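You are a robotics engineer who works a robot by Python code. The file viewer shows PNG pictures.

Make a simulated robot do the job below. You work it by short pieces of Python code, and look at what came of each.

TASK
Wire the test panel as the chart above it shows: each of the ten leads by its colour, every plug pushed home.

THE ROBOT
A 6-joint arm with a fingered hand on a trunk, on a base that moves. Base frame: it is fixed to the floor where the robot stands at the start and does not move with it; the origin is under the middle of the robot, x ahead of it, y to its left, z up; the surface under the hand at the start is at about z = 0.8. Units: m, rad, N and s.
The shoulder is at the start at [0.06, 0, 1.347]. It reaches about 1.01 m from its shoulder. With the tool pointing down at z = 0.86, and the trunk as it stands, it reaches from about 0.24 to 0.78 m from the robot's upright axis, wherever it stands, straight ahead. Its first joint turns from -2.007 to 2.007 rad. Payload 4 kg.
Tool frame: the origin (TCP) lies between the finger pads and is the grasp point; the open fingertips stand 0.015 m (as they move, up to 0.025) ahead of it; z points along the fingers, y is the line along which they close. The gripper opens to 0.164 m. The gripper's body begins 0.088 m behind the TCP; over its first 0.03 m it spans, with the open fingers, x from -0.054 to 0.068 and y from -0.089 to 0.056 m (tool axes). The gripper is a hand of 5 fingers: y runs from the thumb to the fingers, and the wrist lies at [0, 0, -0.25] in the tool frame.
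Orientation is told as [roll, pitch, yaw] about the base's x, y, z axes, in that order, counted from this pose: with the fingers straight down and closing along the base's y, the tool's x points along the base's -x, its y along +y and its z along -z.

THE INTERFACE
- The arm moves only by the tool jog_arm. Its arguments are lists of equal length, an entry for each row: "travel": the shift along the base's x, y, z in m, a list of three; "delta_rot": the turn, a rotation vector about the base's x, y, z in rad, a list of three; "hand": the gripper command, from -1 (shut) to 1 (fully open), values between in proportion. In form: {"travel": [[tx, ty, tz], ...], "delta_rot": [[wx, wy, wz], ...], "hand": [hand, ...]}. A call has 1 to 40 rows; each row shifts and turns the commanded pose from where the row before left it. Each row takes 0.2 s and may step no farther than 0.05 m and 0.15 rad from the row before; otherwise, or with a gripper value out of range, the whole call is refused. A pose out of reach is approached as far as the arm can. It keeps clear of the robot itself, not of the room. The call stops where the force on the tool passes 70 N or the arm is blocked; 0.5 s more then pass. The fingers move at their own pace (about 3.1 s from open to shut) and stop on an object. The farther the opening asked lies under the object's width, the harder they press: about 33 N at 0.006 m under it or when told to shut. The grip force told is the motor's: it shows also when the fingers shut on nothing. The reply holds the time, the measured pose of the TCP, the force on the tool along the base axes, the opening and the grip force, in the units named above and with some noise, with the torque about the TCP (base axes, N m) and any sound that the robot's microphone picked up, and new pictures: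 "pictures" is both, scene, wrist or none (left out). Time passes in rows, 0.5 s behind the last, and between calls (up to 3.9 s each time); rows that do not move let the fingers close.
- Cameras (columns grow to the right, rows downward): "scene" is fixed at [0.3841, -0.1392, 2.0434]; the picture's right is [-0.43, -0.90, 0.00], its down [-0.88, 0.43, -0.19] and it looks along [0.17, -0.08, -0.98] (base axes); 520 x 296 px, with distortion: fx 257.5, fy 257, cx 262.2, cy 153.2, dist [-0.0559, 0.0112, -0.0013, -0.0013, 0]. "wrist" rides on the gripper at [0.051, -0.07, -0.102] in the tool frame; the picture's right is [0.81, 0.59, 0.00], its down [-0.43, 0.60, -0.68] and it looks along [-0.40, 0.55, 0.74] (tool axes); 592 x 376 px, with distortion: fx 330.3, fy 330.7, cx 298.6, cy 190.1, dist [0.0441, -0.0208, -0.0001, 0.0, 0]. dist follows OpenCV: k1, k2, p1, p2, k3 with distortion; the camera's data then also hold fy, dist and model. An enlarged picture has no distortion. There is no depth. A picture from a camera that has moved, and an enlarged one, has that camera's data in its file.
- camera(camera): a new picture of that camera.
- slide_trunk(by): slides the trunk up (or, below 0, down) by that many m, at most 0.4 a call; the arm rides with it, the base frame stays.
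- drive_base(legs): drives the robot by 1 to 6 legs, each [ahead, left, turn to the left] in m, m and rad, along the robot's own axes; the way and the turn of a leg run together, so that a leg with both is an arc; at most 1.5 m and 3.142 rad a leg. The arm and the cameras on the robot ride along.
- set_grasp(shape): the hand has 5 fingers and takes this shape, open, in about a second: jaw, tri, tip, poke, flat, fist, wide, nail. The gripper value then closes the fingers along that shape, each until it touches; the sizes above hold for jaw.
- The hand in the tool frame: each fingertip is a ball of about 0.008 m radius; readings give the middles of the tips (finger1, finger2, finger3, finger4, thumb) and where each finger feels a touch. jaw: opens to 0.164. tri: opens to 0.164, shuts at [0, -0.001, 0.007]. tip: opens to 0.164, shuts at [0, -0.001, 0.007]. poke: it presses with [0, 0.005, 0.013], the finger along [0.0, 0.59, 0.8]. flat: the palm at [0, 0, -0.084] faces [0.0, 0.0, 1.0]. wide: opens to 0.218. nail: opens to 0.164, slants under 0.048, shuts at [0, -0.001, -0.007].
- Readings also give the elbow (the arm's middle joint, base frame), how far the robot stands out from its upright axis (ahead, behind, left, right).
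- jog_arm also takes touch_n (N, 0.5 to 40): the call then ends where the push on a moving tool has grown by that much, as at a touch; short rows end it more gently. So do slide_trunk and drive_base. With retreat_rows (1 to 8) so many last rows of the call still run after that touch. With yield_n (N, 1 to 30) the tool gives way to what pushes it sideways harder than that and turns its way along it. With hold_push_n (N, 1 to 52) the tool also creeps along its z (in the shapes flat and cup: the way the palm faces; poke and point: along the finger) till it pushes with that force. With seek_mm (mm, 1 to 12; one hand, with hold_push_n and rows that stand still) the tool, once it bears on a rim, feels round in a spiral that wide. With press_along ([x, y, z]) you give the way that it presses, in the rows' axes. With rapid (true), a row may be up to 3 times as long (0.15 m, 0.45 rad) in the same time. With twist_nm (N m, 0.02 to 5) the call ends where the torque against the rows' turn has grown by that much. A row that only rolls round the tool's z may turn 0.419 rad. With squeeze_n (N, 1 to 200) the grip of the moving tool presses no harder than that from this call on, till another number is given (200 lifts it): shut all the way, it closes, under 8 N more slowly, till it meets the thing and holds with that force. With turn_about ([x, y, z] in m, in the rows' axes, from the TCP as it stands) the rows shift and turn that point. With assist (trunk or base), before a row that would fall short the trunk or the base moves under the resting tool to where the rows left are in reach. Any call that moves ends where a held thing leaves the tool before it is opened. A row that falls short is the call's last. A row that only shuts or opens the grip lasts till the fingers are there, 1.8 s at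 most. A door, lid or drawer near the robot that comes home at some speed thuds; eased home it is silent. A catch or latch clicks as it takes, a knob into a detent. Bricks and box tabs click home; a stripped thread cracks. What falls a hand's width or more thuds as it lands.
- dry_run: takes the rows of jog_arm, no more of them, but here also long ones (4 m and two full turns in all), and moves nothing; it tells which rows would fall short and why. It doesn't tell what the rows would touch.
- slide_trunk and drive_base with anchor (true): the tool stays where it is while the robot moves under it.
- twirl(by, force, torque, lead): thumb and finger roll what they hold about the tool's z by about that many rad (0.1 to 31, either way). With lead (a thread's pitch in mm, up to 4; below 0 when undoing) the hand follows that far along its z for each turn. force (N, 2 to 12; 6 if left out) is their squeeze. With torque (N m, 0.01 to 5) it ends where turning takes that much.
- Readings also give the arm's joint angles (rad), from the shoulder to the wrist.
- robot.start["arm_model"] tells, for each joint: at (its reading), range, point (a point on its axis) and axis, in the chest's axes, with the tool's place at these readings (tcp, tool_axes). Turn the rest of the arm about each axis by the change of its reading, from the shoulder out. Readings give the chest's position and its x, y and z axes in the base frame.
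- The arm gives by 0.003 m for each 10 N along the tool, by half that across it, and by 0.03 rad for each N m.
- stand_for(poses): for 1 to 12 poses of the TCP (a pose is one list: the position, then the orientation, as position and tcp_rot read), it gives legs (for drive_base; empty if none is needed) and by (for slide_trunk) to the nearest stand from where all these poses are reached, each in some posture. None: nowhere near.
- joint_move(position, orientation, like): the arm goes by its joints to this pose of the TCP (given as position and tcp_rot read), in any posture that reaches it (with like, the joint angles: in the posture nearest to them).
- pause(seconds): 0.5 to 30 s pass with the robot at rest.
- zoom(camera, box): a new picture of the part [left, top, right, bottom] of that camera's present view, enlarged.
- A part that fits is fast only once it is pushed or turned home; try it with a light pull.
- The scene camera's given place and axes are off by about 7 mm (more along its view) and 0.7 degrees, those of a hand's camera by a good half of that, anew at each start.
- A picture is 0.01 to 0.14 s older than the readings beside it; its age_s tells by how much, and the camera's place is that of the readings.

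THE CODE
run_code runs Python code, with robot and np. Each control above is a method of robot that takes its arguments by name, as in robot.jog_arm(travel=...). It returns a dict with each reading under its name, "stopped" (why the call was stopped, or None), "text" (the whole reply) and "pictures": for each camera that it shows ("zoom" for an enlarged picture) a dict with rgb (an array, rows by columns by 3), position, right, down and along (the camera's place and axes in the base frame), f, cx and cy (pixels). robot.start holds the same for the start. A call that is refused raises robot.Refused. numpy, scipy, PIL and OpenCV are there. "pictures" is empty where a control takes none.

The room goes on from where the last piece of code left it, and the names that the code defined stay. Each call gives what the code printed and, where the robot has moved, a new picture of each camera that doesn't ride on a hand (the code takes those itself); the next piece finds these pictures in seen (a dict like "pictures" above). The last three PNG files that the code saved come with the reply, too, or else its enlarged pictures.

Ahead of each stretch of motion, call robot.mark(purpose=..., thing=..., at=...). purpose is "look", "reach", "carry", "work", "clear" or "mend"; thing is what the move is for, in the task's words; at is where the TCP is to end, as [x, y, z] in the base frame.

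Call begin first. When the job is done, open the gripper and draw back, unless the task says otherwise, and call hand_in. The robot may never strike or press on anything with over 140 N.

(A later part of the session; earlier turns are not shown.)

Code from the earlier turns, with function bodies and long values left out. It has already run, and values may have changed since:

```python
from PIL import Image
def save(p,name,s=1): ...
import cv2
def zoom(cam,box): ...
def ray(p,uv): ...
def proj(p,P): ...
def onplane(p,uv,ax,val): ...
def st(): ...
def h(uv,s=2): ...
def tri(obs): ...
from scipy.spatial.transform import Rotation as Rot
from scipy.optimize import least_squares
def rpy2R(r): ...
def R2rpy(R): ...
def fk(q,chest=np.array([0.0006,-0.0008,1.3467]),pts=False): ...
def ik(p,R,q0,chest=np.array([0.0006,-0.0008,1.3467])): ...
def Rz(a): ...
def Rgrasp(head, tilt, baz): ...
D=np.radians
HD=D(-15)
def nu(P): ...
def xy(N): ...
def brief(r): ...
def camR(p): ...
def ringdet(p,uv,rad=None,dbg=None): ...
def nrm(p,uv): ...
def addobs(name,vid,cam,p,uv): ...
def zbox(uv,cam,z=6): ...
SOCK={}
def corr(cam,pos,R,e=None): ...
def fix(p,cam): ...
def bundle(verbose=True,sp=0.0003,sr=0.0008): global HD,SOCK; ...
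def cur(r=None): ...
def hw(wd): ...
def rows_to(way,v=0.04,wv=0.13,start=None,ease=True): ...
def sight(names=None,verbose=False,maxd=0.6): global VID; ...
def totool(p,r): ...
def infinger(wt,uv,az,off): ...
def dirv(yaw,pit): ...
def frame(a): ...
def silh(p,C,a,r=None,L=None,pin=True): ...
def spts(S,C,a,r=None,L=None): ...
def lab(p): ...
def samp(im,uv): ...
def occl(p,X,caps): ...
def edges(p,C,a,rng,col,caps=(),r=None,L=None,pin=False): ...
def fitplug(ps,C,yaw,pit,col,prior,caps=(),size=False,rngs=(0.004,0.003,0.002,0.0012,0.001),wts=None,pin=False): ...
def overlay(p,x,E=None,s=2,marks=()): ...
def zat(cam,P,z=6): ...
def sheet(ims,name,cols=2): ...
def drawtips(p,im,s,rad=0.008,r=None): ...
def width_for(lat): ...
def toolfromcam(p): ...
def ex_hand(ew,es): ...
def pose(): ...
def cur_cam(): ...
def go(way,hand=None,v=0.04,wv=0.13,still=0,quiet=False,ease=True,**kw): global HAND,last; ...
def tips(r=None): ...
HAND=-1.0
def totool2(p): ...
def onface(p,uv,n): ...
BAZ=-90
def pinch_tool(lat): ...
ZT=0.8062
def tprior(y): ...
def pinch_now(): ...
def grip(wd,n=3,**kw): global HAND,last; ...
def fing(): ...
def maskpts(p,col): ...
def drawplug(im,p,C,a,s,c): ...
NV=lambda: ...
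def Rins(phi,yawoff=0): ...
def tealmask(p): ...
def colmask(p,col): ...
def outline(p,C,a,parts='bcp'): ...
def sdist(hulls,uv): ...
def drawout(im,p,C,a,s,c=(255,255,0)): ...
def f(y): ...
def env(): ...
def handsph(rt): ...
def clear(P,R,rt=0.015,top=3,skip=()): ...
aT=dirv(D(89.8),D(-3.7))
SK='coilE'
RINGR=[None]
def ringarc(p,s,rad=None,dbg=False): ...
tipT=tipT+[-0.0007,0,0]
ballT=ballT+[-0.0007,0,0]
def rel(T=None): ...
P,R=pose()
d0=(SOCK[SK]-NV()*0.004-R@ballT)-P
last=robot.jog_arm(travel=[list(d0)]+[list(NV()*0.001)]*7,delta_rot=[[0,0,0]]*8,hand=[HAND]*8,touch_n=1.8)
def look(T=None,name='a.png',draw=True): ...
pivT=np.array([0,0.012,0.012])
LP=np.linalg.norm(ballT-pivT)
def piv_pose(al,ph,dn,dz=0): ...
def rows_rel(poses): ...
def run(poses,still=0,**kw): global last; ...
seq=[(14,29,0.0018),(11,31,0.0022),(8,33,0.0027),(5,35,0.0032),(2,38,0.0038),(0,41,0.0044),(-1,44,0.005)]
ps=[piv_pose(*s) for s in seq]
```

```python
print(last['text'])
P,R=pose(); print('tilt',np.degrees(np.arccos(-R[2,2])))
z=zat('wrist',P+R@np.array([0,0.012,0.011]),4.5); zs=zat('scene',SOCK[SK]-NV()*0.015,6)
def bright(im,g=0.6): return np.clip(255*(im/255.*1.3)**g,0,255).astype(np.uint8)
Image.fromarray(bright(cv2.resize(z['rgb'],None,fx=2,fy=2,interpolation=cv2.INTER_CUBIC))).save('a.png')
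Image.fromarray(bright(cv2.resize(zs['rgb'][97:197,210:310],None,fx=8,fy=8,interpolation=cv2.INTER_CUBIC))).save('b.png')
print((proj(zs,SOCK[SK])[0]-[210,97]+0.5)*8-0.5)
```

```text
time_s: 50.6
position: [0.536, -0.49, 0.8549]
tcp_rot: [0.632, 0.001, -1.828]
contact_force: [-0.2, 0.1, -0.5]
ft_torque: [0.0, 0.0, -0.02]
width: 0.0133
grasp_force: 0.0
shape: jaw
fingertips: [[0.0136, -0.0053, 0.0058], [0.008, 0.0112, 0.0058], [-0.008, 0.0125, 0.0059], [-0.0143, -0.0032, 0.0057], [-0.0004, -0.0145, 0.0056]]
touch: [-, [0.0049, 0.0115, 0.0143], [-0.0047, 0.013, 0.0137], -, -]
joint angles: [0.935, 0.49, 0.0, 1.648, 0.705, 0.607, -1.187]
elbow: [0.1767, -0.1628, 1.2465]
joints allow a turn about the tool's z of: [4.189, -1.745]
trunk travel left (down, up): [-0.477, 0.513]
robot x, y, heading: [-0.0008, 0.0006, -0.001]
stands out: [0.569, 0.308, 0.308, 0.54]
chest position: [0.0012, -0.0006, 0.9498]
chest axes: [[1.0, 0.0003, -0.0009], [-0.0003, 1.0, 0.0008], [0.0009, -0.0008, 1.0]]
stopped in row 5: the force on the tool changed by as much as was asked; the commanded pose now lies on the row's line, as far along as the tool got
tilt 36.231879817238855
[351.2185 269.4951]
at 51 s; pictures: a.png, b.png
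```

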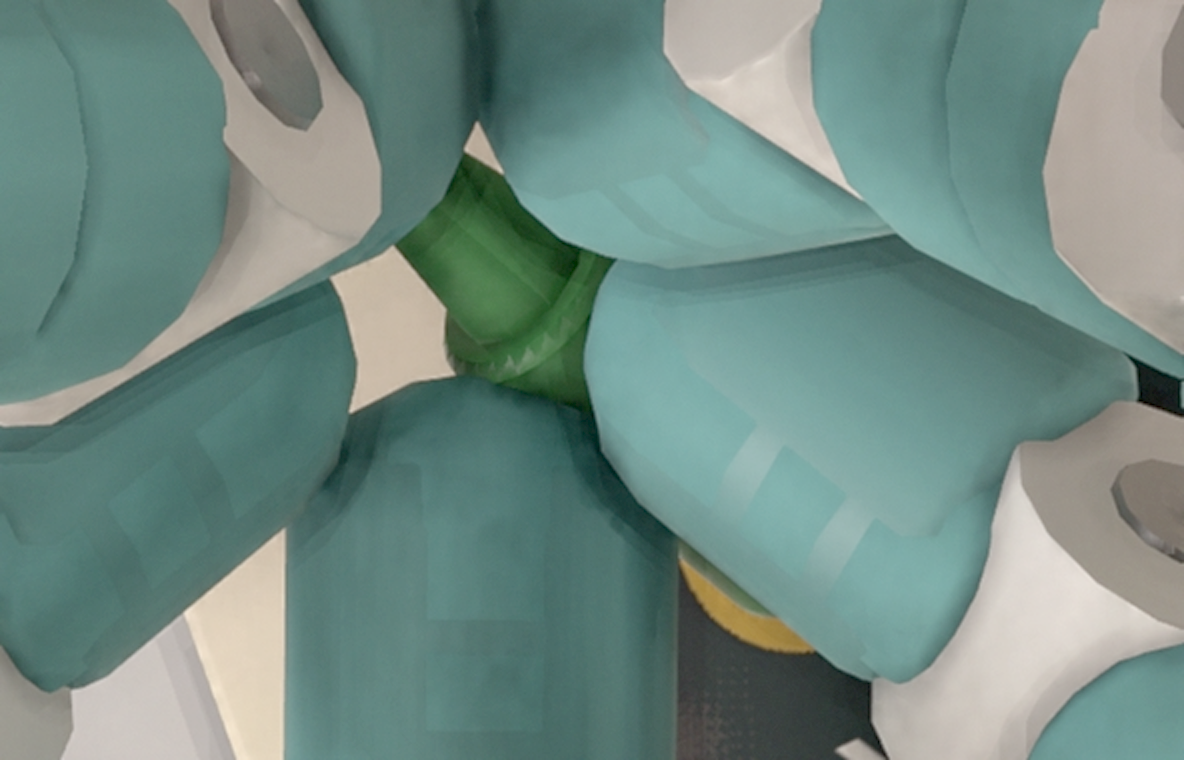

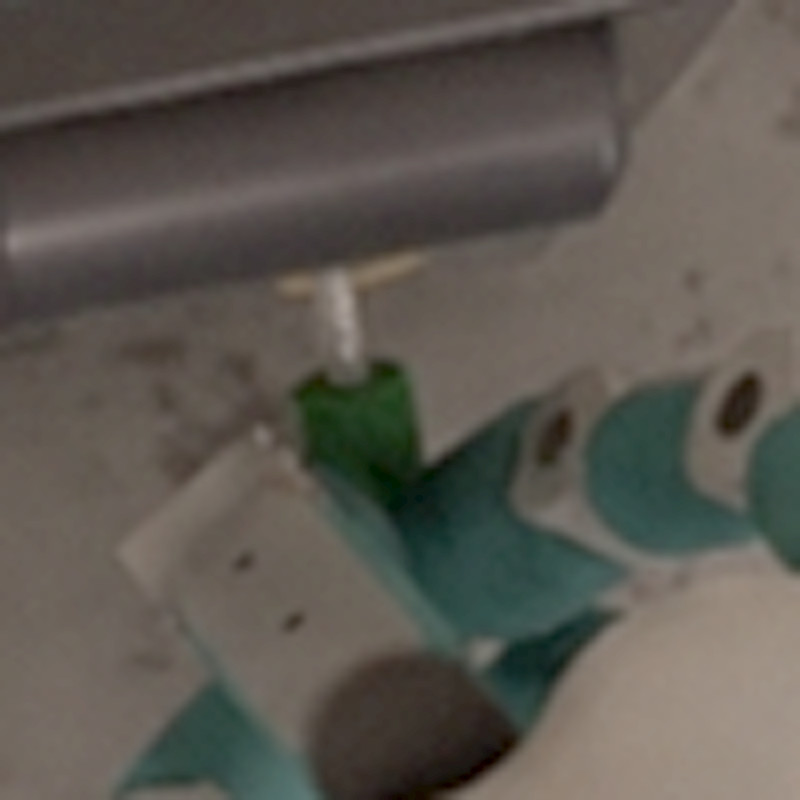

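```python
o=ringarc(z,SK); print('ring',o and (nu(o[0])-nu(SOCK[SK]))*1000,o and o[1:])
def hs(pts,org=(210,97),s=8): return h(pts,s)+org
pw=h([(397,243),(420,275),(445,309),(465,152),(485,165),(503,178),(445,335),(449,358),(458,373),(683,553),(715,588),(745,607),(770,616)])
psp=hs([(316,290),(321,330),(326,360),(356,285),(361,325),(365,355)])
psb=hs([(293,400),(299,440),(305,465),(410,375),(418,420),(423,455),(305,380),(385,362)])
def f(y,ret=False):
    C=P+R@y[:3]; a=R@dirv(*y[3:5]); sw=0.14/z['f']; ss=1.2/zs['f']; sh=y[5:8]
    return np.r_[sdist(outline(z,C,a,'bc'),pw)*sw/0.00015,sdist(outline(zs,C+sh,a,'p'),psp)*ss/0.0004,sdist(outline(zs,C+sh,a,'b'),psb)*ss/0.0004,(y[0]-(y[1]-0.012)/np.tan(y[3]))/0.0007,sh/0.0008]
rr=least_squares(f,[0,0.018,0.016,D(90),D(30),0,0,0],x_scale=[1e-3]*3+[0.05]*2+[1e-3]*3,loss='soft_l1'); y=rr.x
print(y[:3],np.degrees(y[3:5]),y[5:],np.round(rr.fun,1),np.sqrt(np.diag(np.linalg.inv(rr.jac.T@rr.jac))))
aT=dirv(*y[3:5]); tipT=y[:3]+aT*0.0263; ballT=tipT-aT*0.0018
C=P+R@y[:3]; a_=R@aT; print('tip',(nu(C+a_*0.0263)-nu(SOCK[SK]))*1000,'tip tool',tipT,'at y=12',y[:3]+aT*(0.012-y[1])/aT[1],'dir',nu(a_))
Image.fromarray(drawout(overlay(z,None,None,2,marks=[SOCK[SK]]),z,C,a_,2)).save('a.png')
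```

```text
ring None None
[0.0007 0.019  0.0149] [85.4948  6.0708] [-0.0007 -0.0013  0.0001] [-1.7 -0.6  0.4 -0.3 -0.3 -0.6  1.1  0.2 -0.3 -2.2 -0.1 -0.4  1.7 -0.2  0.3  0.4  1.   0.5  0.1 -0.2  0.  -0.3 -0.2 -0.2 -0.5 -0.1 -0.   0.2 -0.9 -1.6  0.2] [0.0004 0.0006 0.0009 0.0214 0.0376 0.0008 0.0006 0.0008]
tip [ 0.3796  6.1279 10.3385] tip tool [0.0027 0.0451 0.0177] at y=12 [0.0001 0.012  0.0141] dir [0.8627 0.0732 0.5005]
at 51 s; pictures: a.png
```

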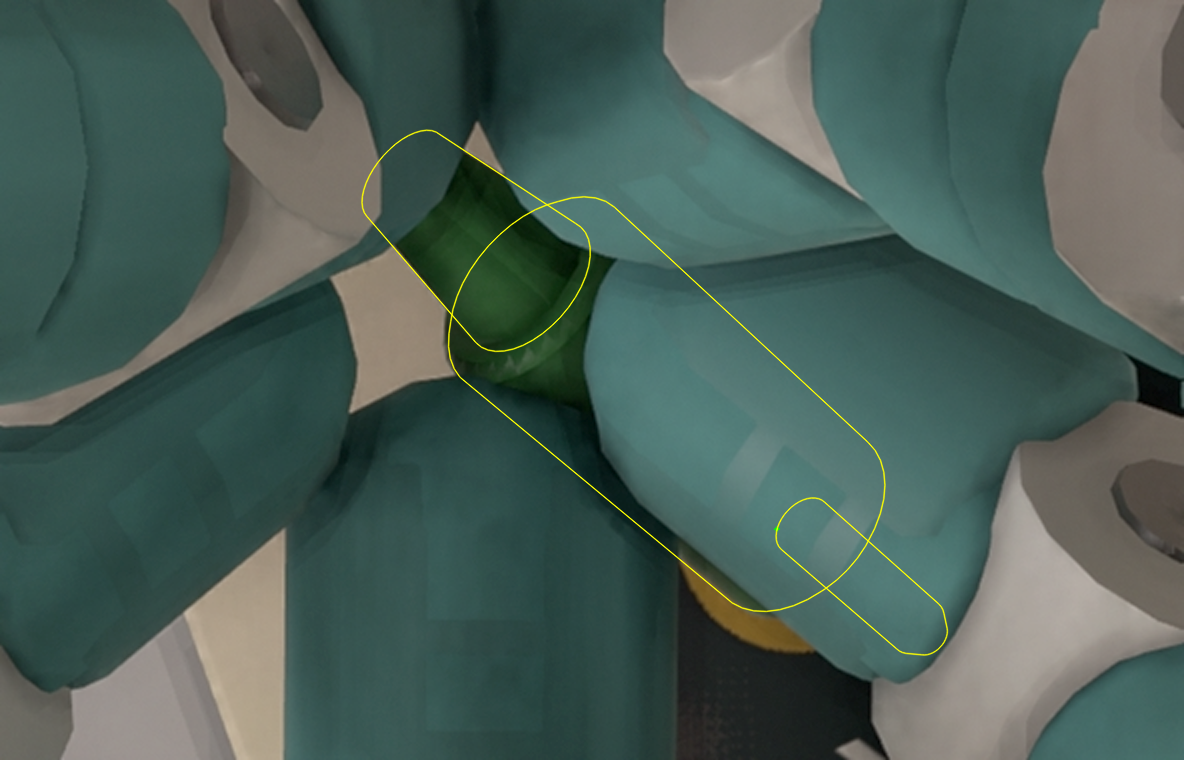

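```python
for ph in (12,15,18,21,24):
    R_=Rins(D(ph),-(np.pi/2-y[3])); 
    print(ph,'plug pitch',round(np.degrees(np.arcsin((R_@aT)[2])),1),[clear(SOCK[SK]+NV()*d-R_@ballT,R_,top=2) for d in (0,0.004)])
# how far does the coil's cylinder really stand out? silhouettes from the scene and view 1
zs6=zat('scene',SOCK['coilI']+xy([0,-0.02,0.06]),6); Image.fromarray(bright(overlay(zs6,None,None,2,marks=[xy([0.6888-d,u_,zz]) for d in (0,0.010,0.020) for u_ in(-0.29,-0.35) for zz in (0.924,)]),0.8)).save('a.png')
```

```text
12 plug pitch 5.9 [[(-10.3, 'cyl', 'f2.2'), (1.9, 'coil', 'f2.2')], [(-11.5, 'cyl', 'f2.2'), (-2.1, 'coil', 'f2.2')]]
15 plug pitch 8.9 [[(-8.4, 'cyl', 'f2.2'), (4.7, 'coil', 'f2.2')], [(-9.4, 'cyl', 'f2.2'), (0.7, 'coil', 'f2.2')]]
18 plug pitch 11.9 [[(-5.6, 'cyl', 'f2.2'), (7.5, 'coil', 'f2.2')], [(-8.2, 'cyl', 'f2.2'), (3.5, 'coil', 'f2.2')]]
21 plug pitch 14.9 [[(-2.7, 'cyl', 'f2.2'), (10.2, 'coil', 'f2.2')], [(-5.8, 'cyl', 'f2.2'), (6.2, 'coil', 'f2.2')]]
24 plug pitch 17.9 [[(0.3, 'cyl', 'f2.2'), (12.8, 'coil', 'f2.2')], [(-3.0, 'cyl', 'f2.2'), (8.8, 'coil', 'f2.2')]]
at 51 s; pictures: a.png
```

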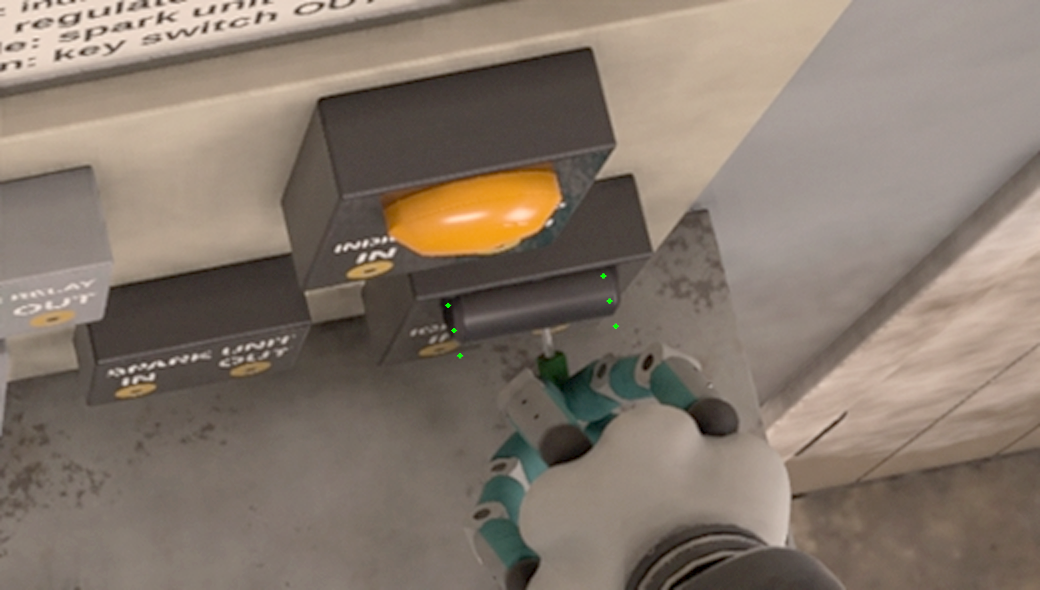

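```python
YO=-(np.pi/2-y[3])
Ri=Rins(D(26),YO)
robot.mark(purpose='mend',thing='green lead, first plug, back to the hole of ignition coil EARTH',at=list(SOCK[SK]-NV()*0.005-Ri@ballT))
P,R=pose(); P=(P+cur()[0])/2
tg=SOCK[SK]-NV()*0.0055-Ri@(ballT+[-0.001,0,0])+[0,0,-0.0005]
ps=[(P,R),(P-NV()*0.004,R)]+rows_to([(tg,Ri)],0.006,0.06,start=(P-NV()*0.004,R))[2]
run(ps,still=1); fing()
P,R=pose(); print(rel())
z=zat('wrist',P+R@np.array([0,0.022,0.013]),3.6); zs=zat('scene',SOCK[SK]-NV()*0.015,6)
o=ringarc(z,SK); print('ring',o and (nu(o[0])-nu(SOCK[SK]))*1000,o and o[1:])
C=P+R@(tipT-aT*0.0263)
Image.fromarray(drawout(bright(overlay(z,None,None,2,marks=[SOCK[SK]]),0.85),z,C,R@aT,2)).save('a.png')
i0=bright(overlay(zs,None,None,6,marks=[SOCK[SK]]),0.85); i1=drawout(i0.copy(),zs,C,R@aT,6)
sheet([i0[582:1182,1260:1860],i1[582:1182,1260:1860]],'b.png')
```

```text
t 52.5 pos [ 0.5316 -0.4905  0.8515] nu [ 0.6368 -0.3431  0.8515] F [0.4, 0.5, 0.9] w 0.0137 g 0.2 stop None
Fnu [0.2633 0.5837 0.9   ] T [-0.034   0.0119 -0.01  ]
r [14.6 15.3 14.3 14.7 15.4] z [5.8 7.3 7.1 5.7 6.1] gap 15.8 w 0.0137 g 0.2 touch [None, [0.0049, 0.0132, 0.0144], [-0.0055, 0.0136, 0.0139], None, None]
[-4.9504 -1.2841 -1.1902]
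ring None None
at 53 s; pictures: scene, a.png, b.png
```

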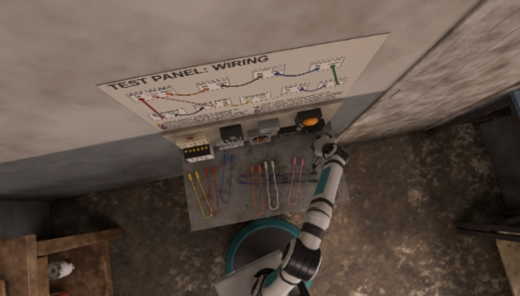

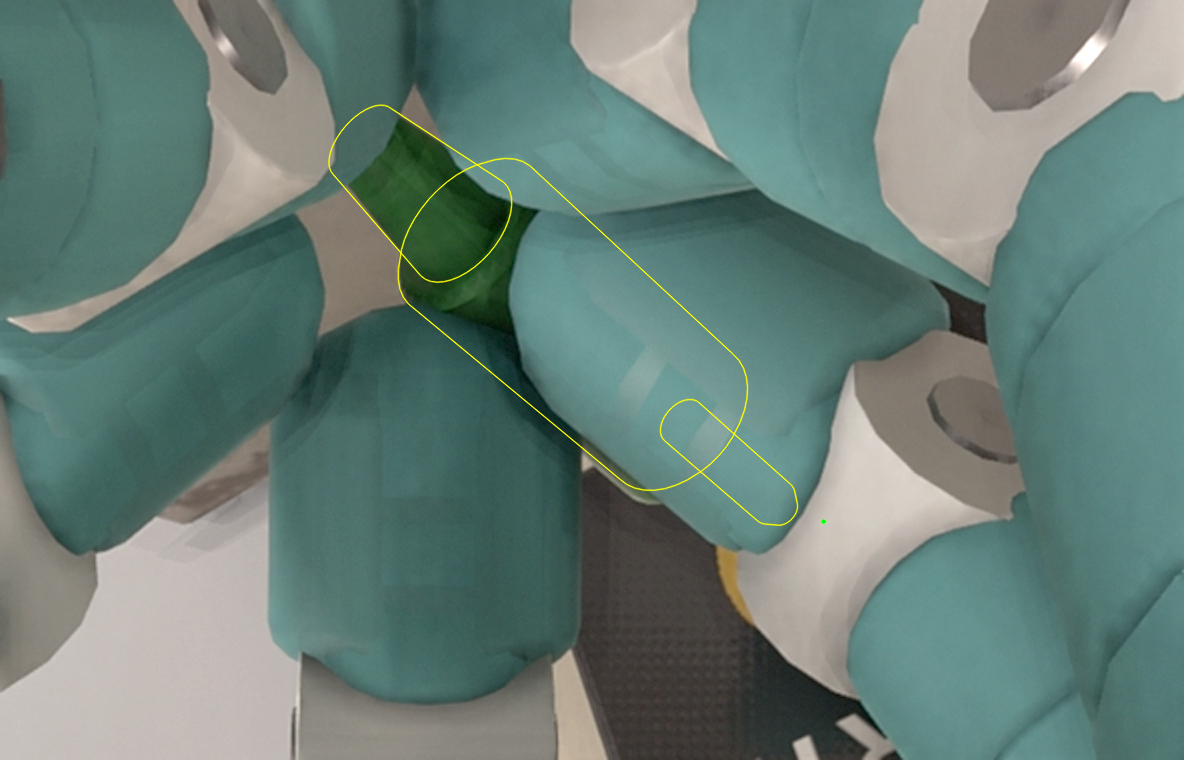

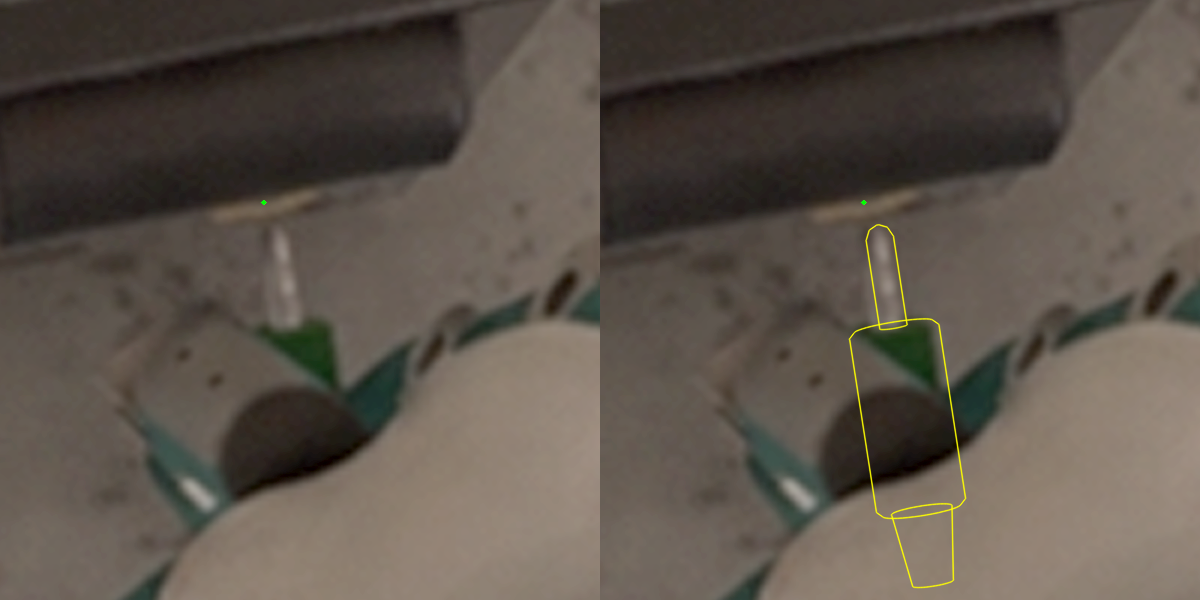

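```python
robot.mark(purpose='work',thing='green lead, first plug, into ignition coil EARTH',at=list(SOCK[SK]-NV()*0.03))
last=robot.jog_arm(travel=[list(xy([0.002,0.0006,0.0006]))]+[list(NV()*0.001)]*6,delta_rot=[[0,0,0]]*7,hand=[HAND]*7,touch_n=1.8); brief(last); fing(); print('ball',rel())
pivT=np.array([0,0.0125,0.014]); LP=0.031
def piv_pose(al,ph,dn,dz=0):
    ball=SOCK[SK]+NV()*dn+[0,0,dz]; pin=ball-LP*dirv(HD,D(al)); R=Rins(D(ph),YO); return pin-R@pivT,R
seq=[(23,26,0),(23,26,0),(20,26,0),(17,26.5,0),(14,27,0),(11,28,0),(8,29,0)]
run([piv_pose(*s) for s in seq],still=2,hold_push_n=5,press_along=list(NV())); fing(); print(last['text'].split('\n')[-1])
def look2(name='a.png'):
    P,R=pose(); z=zat('wrist',P+R@np.array([0,0.02,0.014]),3.2); zs=zat('scene',SOCK[SK]-NV()*0.015,6)
    i0=bright(overlay(z,None,None,1.5,marks=[SOCK[SK]]),0.85); i1=bright(overlay(zs,None,None,5,marks=[SOCK[SK]]),0.85)[452:1022,1080:1520]
    Image.fromarray(np.hstack([i0,i1])).save(name); return z,zs
z,zs=look2()
```

```text
t 54.3 pos [ 0.5396 -0.4928  0.8536] nu [ 0.6451 -0.3433  0.8536] F [-0.4, 0.5, 0.3] w 0.0137 g 0.0 stop None
r [14.6 15.5 13.9 15.2 15.4] z [6.6 5.7 5.6 7.5 6.1] gap 16.1 w 0.0137 g 0.0 touch None
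ball [2.4395 0.6838 0.3076]
t 56.4 pos [ 0.5457 -0.493   0.8602] nu [ 0.6511 -0.342   0.8602] F [-1.4, -0.3, -1.0] w 0.0136 g 0.0 stop None
Fnu [-1.6174  0.3492 -0.78  ] T [ 0.0032 -0.1334  0.03  ]
r [14.6 13.  13.9 15.2 15.4] z [6.6 6.  5.6 7.5 6.1] gap 16.3 w 0.0136 g 0.0 touch [None, [0.028, 0.0458, -0.0387], None, None, None]
chest axes: [[1.0, -0.0001, -0.0009], [0.0001, 1.0, 0.0008], [0.0009, -0.0008, 1.0]]
at 56 s; pictures: scene, a.png
```

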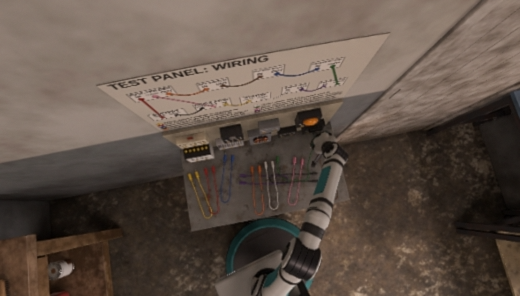

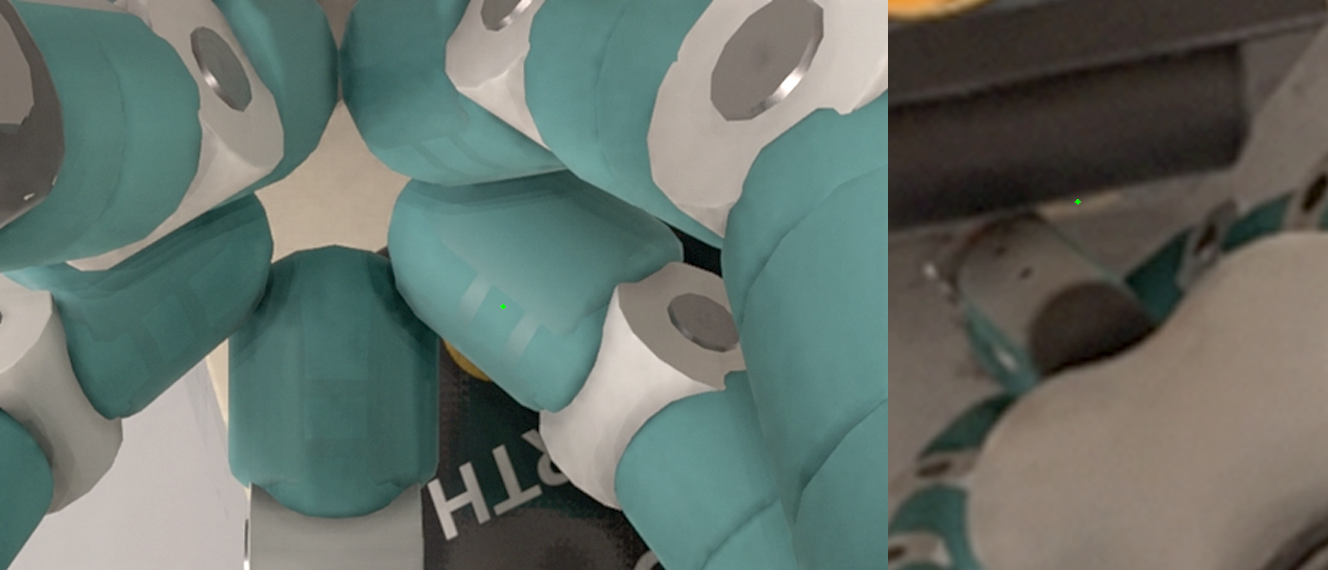

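```python
P,R=pose()
t1=xy([0.585,-0.33,0.895]); R1=Rgrasp(HD,D(25),BAZ)
robot.mark(purpose='mend',thing='green lead, first plug, fallen on the table',at=list(t1))
r=go([(P-NV()*0.02+[0,0,0.004],R),(t1,R1)],hand=hw(0.04),v=0.025); fing()
w=sight(); save(w,'a.png',2)
save(zat('scene',xy([0.6,-0.3,0.8]),4),'b.png',2)
```

```text
t 57.8 pos [ 0.4854 -0.4659  0.8973] nu [ 0.5859 -0.3307  0.8973] F [-0.6, -0.2, 0.0] w 0.0402 g 0.1 stop None
r [27.6 29.6 28.2 28.  28.1] z [5.6 6.8 5.8 6.3 5.8] gap 33.7 w 0.0402 g 0.1 touch None
sighted [('spaO', np.float64(1.2))]
at 58 s; pictures: scene, a.png, b.png
```

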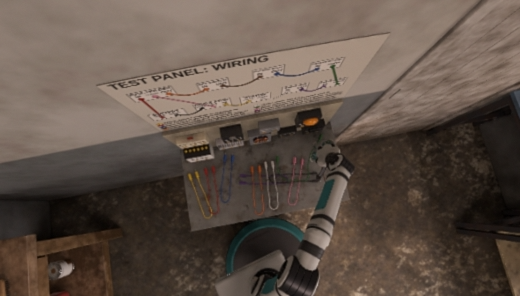

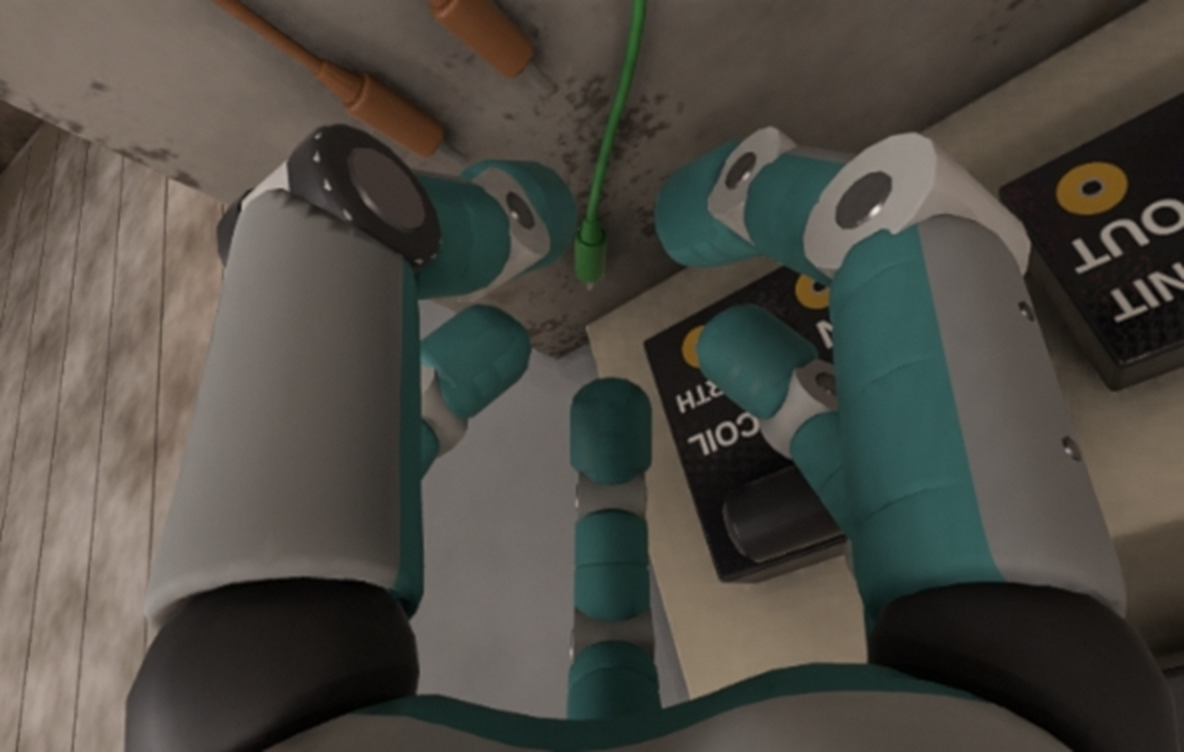

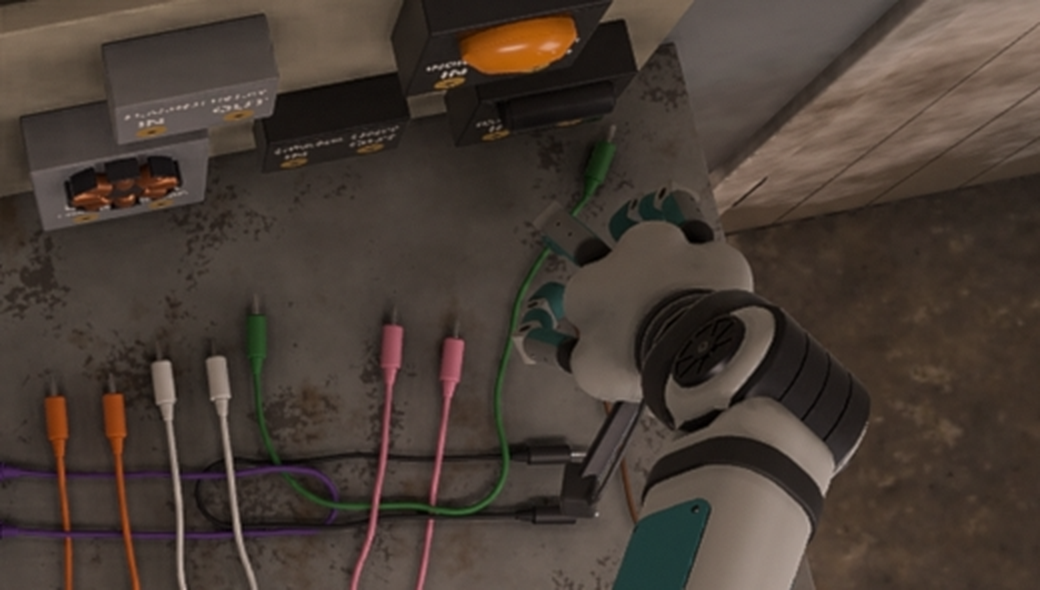

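```python
last=robot.set_grasp(shape='flat'); fing(); print(last['text'])
r=grip(0.02,2); fing()
w=robot.camera(camera='wrist')['pictures']['wrist']; save(w,'a.png',1)
```

```text
r [25.1 26.7 25.4 27.2 22.7] z [15.1 15.7 15.1 15.4 -7. ] gap 28.3 w 0.1582 g 0.0 touch None
time_s: 58.7
position: [0.4854, -0.4658, 0.8976]
tcp_rot: [0.437, -0.005, -1.828]
contact_force: [-0.3, 0.8, -0.7]
ft_torque: [-0.03, 0.01, 0.01]
width: 0.1582
grasp_force: 0.0
shape: flat
fingertips: [[0.0247, -0.0046, 0.0151], [0.0156, 0.0217, 0.0157], [-0.0127, 0.022, 0.0151], [-0.0271, -0.0024, 0.0154], [-0.0009, 0.0227, -0.007]]
joint angles: [0.937, 0.367, 0.0, 1.653, 0.372, 0.808, -0.897]
elbow: [0.1572, -0.1306, 1.2645]
trunk travel left (down, up): [-0.477, 0.513]
robot x, y, heading: [-0.0009, 0.0006, -0.001]
stands out: [0.526, 0.308, 0.308, 0.514]
chest position: [0.001, -0.0004, 0.9496]
chest axes: [[1.0, 0.0, -0.0008], [0.0, 1.0, 0.0007], [0.0008, -0.0007, 1.0]]
r [25.8 25.1 25.4 25.2 25.6] z [ 15.1  16.3  15.1  15.2 -10.6] gap 27.9 w 0.1582 g 0.0 touch None
at 64 s; pictures: scene, a.png
```

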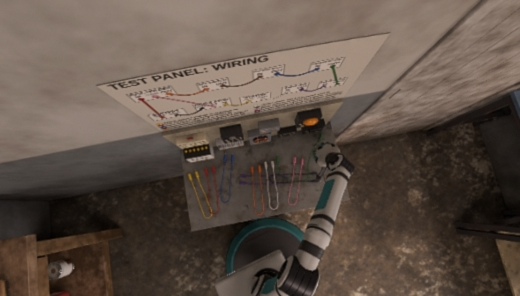

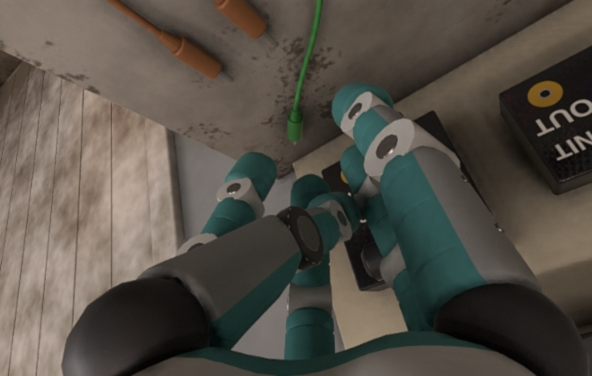

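```python
wf=fix(robot.camera(camera='wrist')['pictures']['wrist'],'wrist')
C0=onplane(wf,(294.5,127),2,ZT)[0]; z=zat('wrist',C0,5); zs=zat('scene',C0,6)
xg,E,q=fitplug([z,zs],C0,HD-D(28),0,'green',tprior); print(nu(xg[:3]),np.degrees(xg[3]-HD),np.degrees(xg[4]),q)
sheet([overlay(z,xg,E[0],1),overlay(zs,xg,E[1],1)],'a.png')
def chest(): return np.array(last['chest position'])
qn=np.array(last['joint angles'])
for dz in (0,0.4):
  for nm,P_,hd,th in (('pick',nu(xg[:3]),np.degrees(xg[3]-HD),48),('ins',(0.65,-0.344,0.86),0,48),('ins',(0.66,-0.344,0.86),0,65)):
    R_=Rgrasp(HD+D(hd),D(th),18); q_,e=ik(xy(P_),R_,[0.9,0.5+dz*2,0,1.6,0.5-dz*3,0.4-dz*3,-2.5],chest()+[0,0,dz]); print(dz,nm,np.round(q_,2),round(e,4))
```

```text
[ 0.6708 -0.3689  0.8075] -34.502983020690344 -5.338162278318781 (98, 0.08514131064520256)
0 pick [ 0.8   0.56  0.    1.78  0.85 -0.06 -2.7 ] 0.0
0 ins [ 0.98  0.48  0.    1.75  1.21  0.55 -3.57] 0.0
0 ins [ 1.01  0.54  0.    1.85  1.86  0.71 -4.22] 0.0
0.4 pick [ 0.8   1.5   0.    1.28  0.09 -0.47 -1.93] 0.0
0.4 ins [ 0.98  1.36  0.    1.4  -1.08 -0.59 -1.42] 0.0
0.4 ins [ 1.02  1.5   0.    1.32 -0.91 -0.92 -1.61] 0.0
at 64 s; pictures: a.png
```

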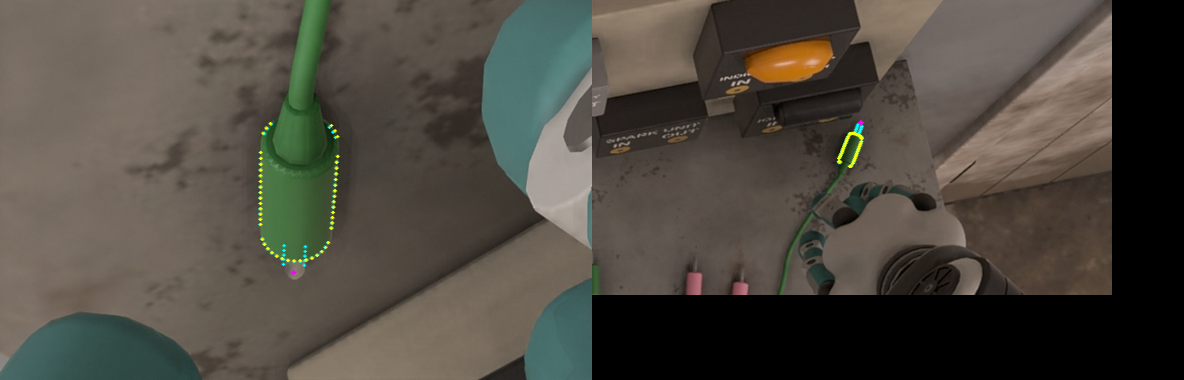

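```python
zs=zat('scene',xy([0.6,-0.32,0.8]),6); m=colmask(zs,'green'); vv,uu=np.nonzero(m); N=nu(onplane(zs,np.c_[uu,vv],2,0.803))
for n_ in (0.64,0.63,0.62,0.61,0.60,0.58,0.56,0.54):
    s=(np.abs(N[:,0]-n_)<0.002)&(N[:,1]<-0.27); print(n_,N[s,1].mean() if s.any() else None)
z=zat('wrist',xy([0.61,-0.33,0.803]),2); m=colmask(z,'green'); vv,uu=np.nonzero(m); N=nu(onplane(z,np.c_[uu,vv],2,0.803))
for n_ in (0.64,0.63,0.62,0.61,0.60,0.58):
    s=(np.abs(N[:,0]-n_)<0.002)&(N[:,1]<-0.27); print('w',n_,N[s,1].mean() if s.any() else None)
P,R=pose(); print(clear(P,R,0.085))
for n_ in (0.62,0.61):
    R_=Rgrasp(HD-D(25),D(6),BAZ); print(n_,clear(xy([n_,-0.335,0.817]),R_,0.02,skip=('table',)))
```

```text
0.64 -0.3443505618871446
0.63 None
0.62 -0.32123688885669166
0.61 -0.31200901543028875
0.6 -0.30354970591692876
0.58 -0.2934115320577462
0.56 -0.2832807737847935
0.54 -0.2741171991162127
w 0.64 -0.34218025011468317
w 0.63 -0.3321178714845705
w 0.62 -0.32128884819875797
w 0.61 -0.31160523781017946
w 0.6 -0.3031743799879702
w 0.58 None
[(14.8, 'cyl', 'f2.0'), (22.3, 'coil', 'f2.1'), (36.4, 'lamp', 'f2.2')]
0.62 [(8.8, 'cyl', 'f2.2'), (9.6, 'coil', 'f2.2'), (16.9, 'dome', 'wrist')]
0.61 [(18.8, 'cyl', 'f2.2'), (19.6, 'coil', 'f2.2'), (26.1, 'dome', 'wrist')]
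at 64 s; pictures: 300_zoom.png, 302_zoom.png
```

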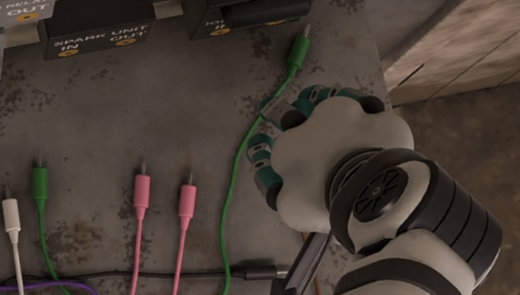

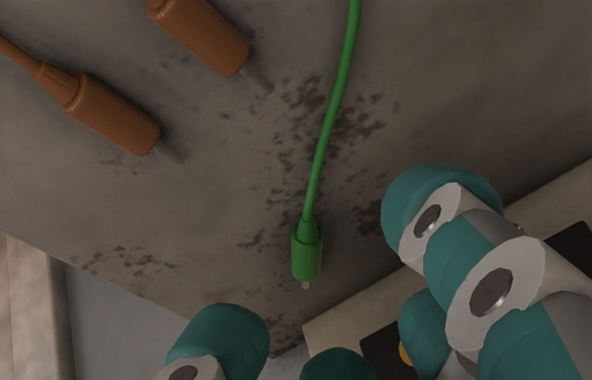

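```python
robot.mark(purpose='mend',thing='green lead: draw the fallen plug back by its cord',at=list(xy([0.619,-0.321,0.815])))
last=robot.set_grasp(shape='jaw'); fing()
Rc=Rgrasp(HD-D(27),D(3),BAZ); pc=xy([0.619,-0.3205,0.8155])
P,R=pose()
r=go([(xy([0.59,-0.325,0.875]),Rgrasp(HD-D(8),D(20),BAZ))],hand=hw(0.024),v=0.004,wv=0.02); fing()
r=go([(pc+[0,0,0.03],Rc),(pc+[0,0,0.007],Rc)],v=0.02,wv=0.1); fing()
r=go([(pc-[0,0,0.003],Rc)],v=0.003,touch_n=3,ease=False); fing()
r=grip(0,2,squeeze_n=10); brief(r); fing()
save(zat('wrist',pc,2),'a.png',1)
```

```text
r [86.7 83.7 86.8 83.7 84.4] z [ 8.2 10.1  8.   9.5  8.3] gap 100.2 w 0.1568 g 0.1 touch None
t 67.6 pos [ 0.4904 -0.4624  0.8737] nu [ 0.5899 -0.3261  0.8737] F [0.3, -0.1, -0.1] w 0.0291 g 8.2 stop None
r [22.5 22.7 21.6 22.  24.8] z [7.1 7.2 6.5 7.1 6.6] gap 26.4 w 0.0291 g 8.2 touch None
t 69.8 pos [ 0.5211 -0.4629  0.8223] nu [ 0.6197 -0.319   0.8223] F [0.8, 0.1, -0.4] w 0.0238 g 0.1 stop None
r [19.  20.2 19.7 19.5 19.7] z [6.4 5.6 5.7 7.2 6.4] gap 24.4 w 0.0238 g 0.1 touch None
t 71.1 pos [ 0.5198 -0.4641  0.8172] nu [ 0.6188 -0.3204  0.8172] F [0.0, -0.6, 0.1] w 0.0238 g 0.0 stop stopped in row 4: the force on the tool changed by as much as was asked; the commanded pose now lies on the row's line, as far along as the tool got
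r [19.  20.2 19.7 19.5 18.6] z [6.4 5.6 5.7 7.2 5.9] gap 24.4 w 0.0238 g 0.0 touch None
t 72.8 pos [ 0.5202 -0.4637  0.8224] nu [ 0.6191 -0.32    0.8224] F [-1.5, 1.7, 4.2] w 0.0 g 9.6 stop None
r [ 8.7 10.1 10.1  9.5  8.6] z [11.1 11.9 12.  10.8 11.4] gap 12.4 w 0.0 g 9.6 touch None
at 73 s; pictures: scene, a.png
```

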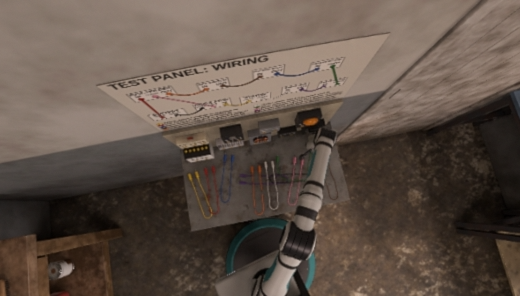

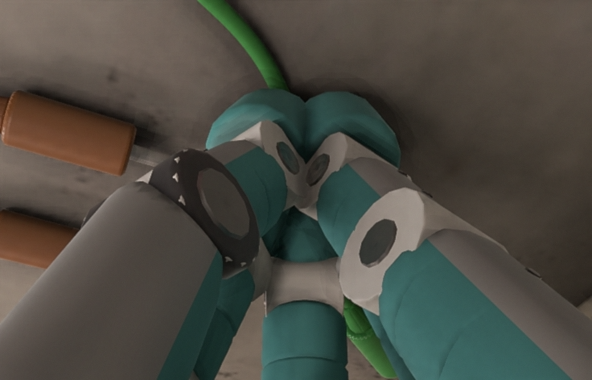

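```python
P,R=pose(); P=(P+cur()[0])/2
ps=[(P,R)]+rows_to([(P+xy([-0.062,0.022,0]),R)],0.014,start=(P,R))[2]
run(ps,touch_n=12); fing()
save(zat('wrist',pose()[0],1.6),'a.png',1)
save(zat('scene',xy([0.6,-0.32,0.8]),5),'b.png',2)
```

```text
t 76.0 pos [ 0.4671 -0.4275  0.8204] nu [ 0.5586 -0.2981  0.8204] F [2.4, -0.5, 3.1] w 0.0 g 9.9 stop None
Fnu [2.449  0.1118 3.1   ] T [ 0.0097  0.0025 -0.01  ]
r [ 8.7 10.1  8.8  8.3  7.7] z [11.1 11.9 10.7 10.8  9.7] gap 10.7 w 0.0 g 9.9 touch None
at 76 s; pictures: scene, a.png, b.png
```

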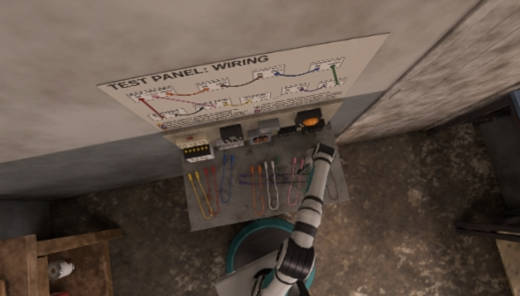

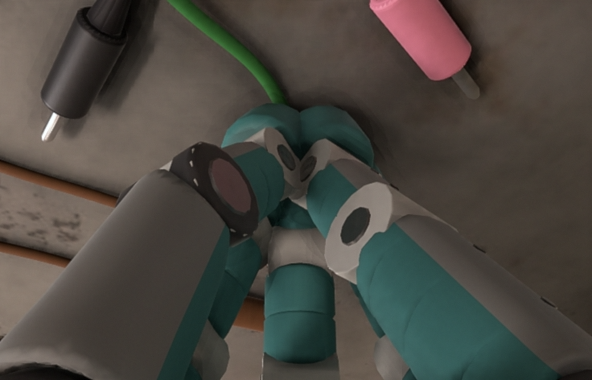

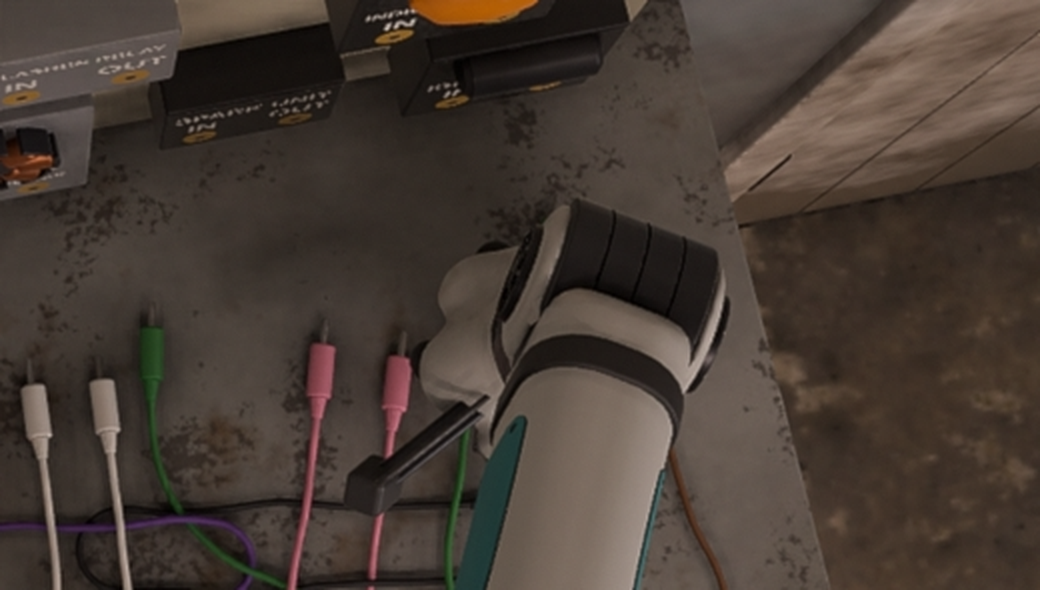

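```python
P,R=pose()
R1=Rgrasp(HD-D(33),0,BAZ); t1=xy([0.578,-0.31,0.875])
robot.mark(purpose='reach',thing='green lead, first plug',at=list(xy([0.58,-0.315,0.815])))
r=go([(P+[0,0,0.006],R),(P+[0,0,0.03],R),(t1,R1)],hand=hw(width_for(0.0165)),v=0.014,still=1); fing()
w=sight(); save(w,'a.png',2); wf=fix(w,'wrist')
```

```text
t 78.0 pos [ 0.4824 -0.4447  0.8727] nu [ 0.5777 -0.3109  0.8727] F [-0.3, 0.2, -0.2] w 0.039 g 0.2 stop None
r [27.4 28.1 29.  29.2 28.5] z [7.4 6.7 5.5 7.7 6.8] gap 33.4 w 0.039 g 0.2 touch None
sighted []
at 78 s; pictures: scene, a.png
```

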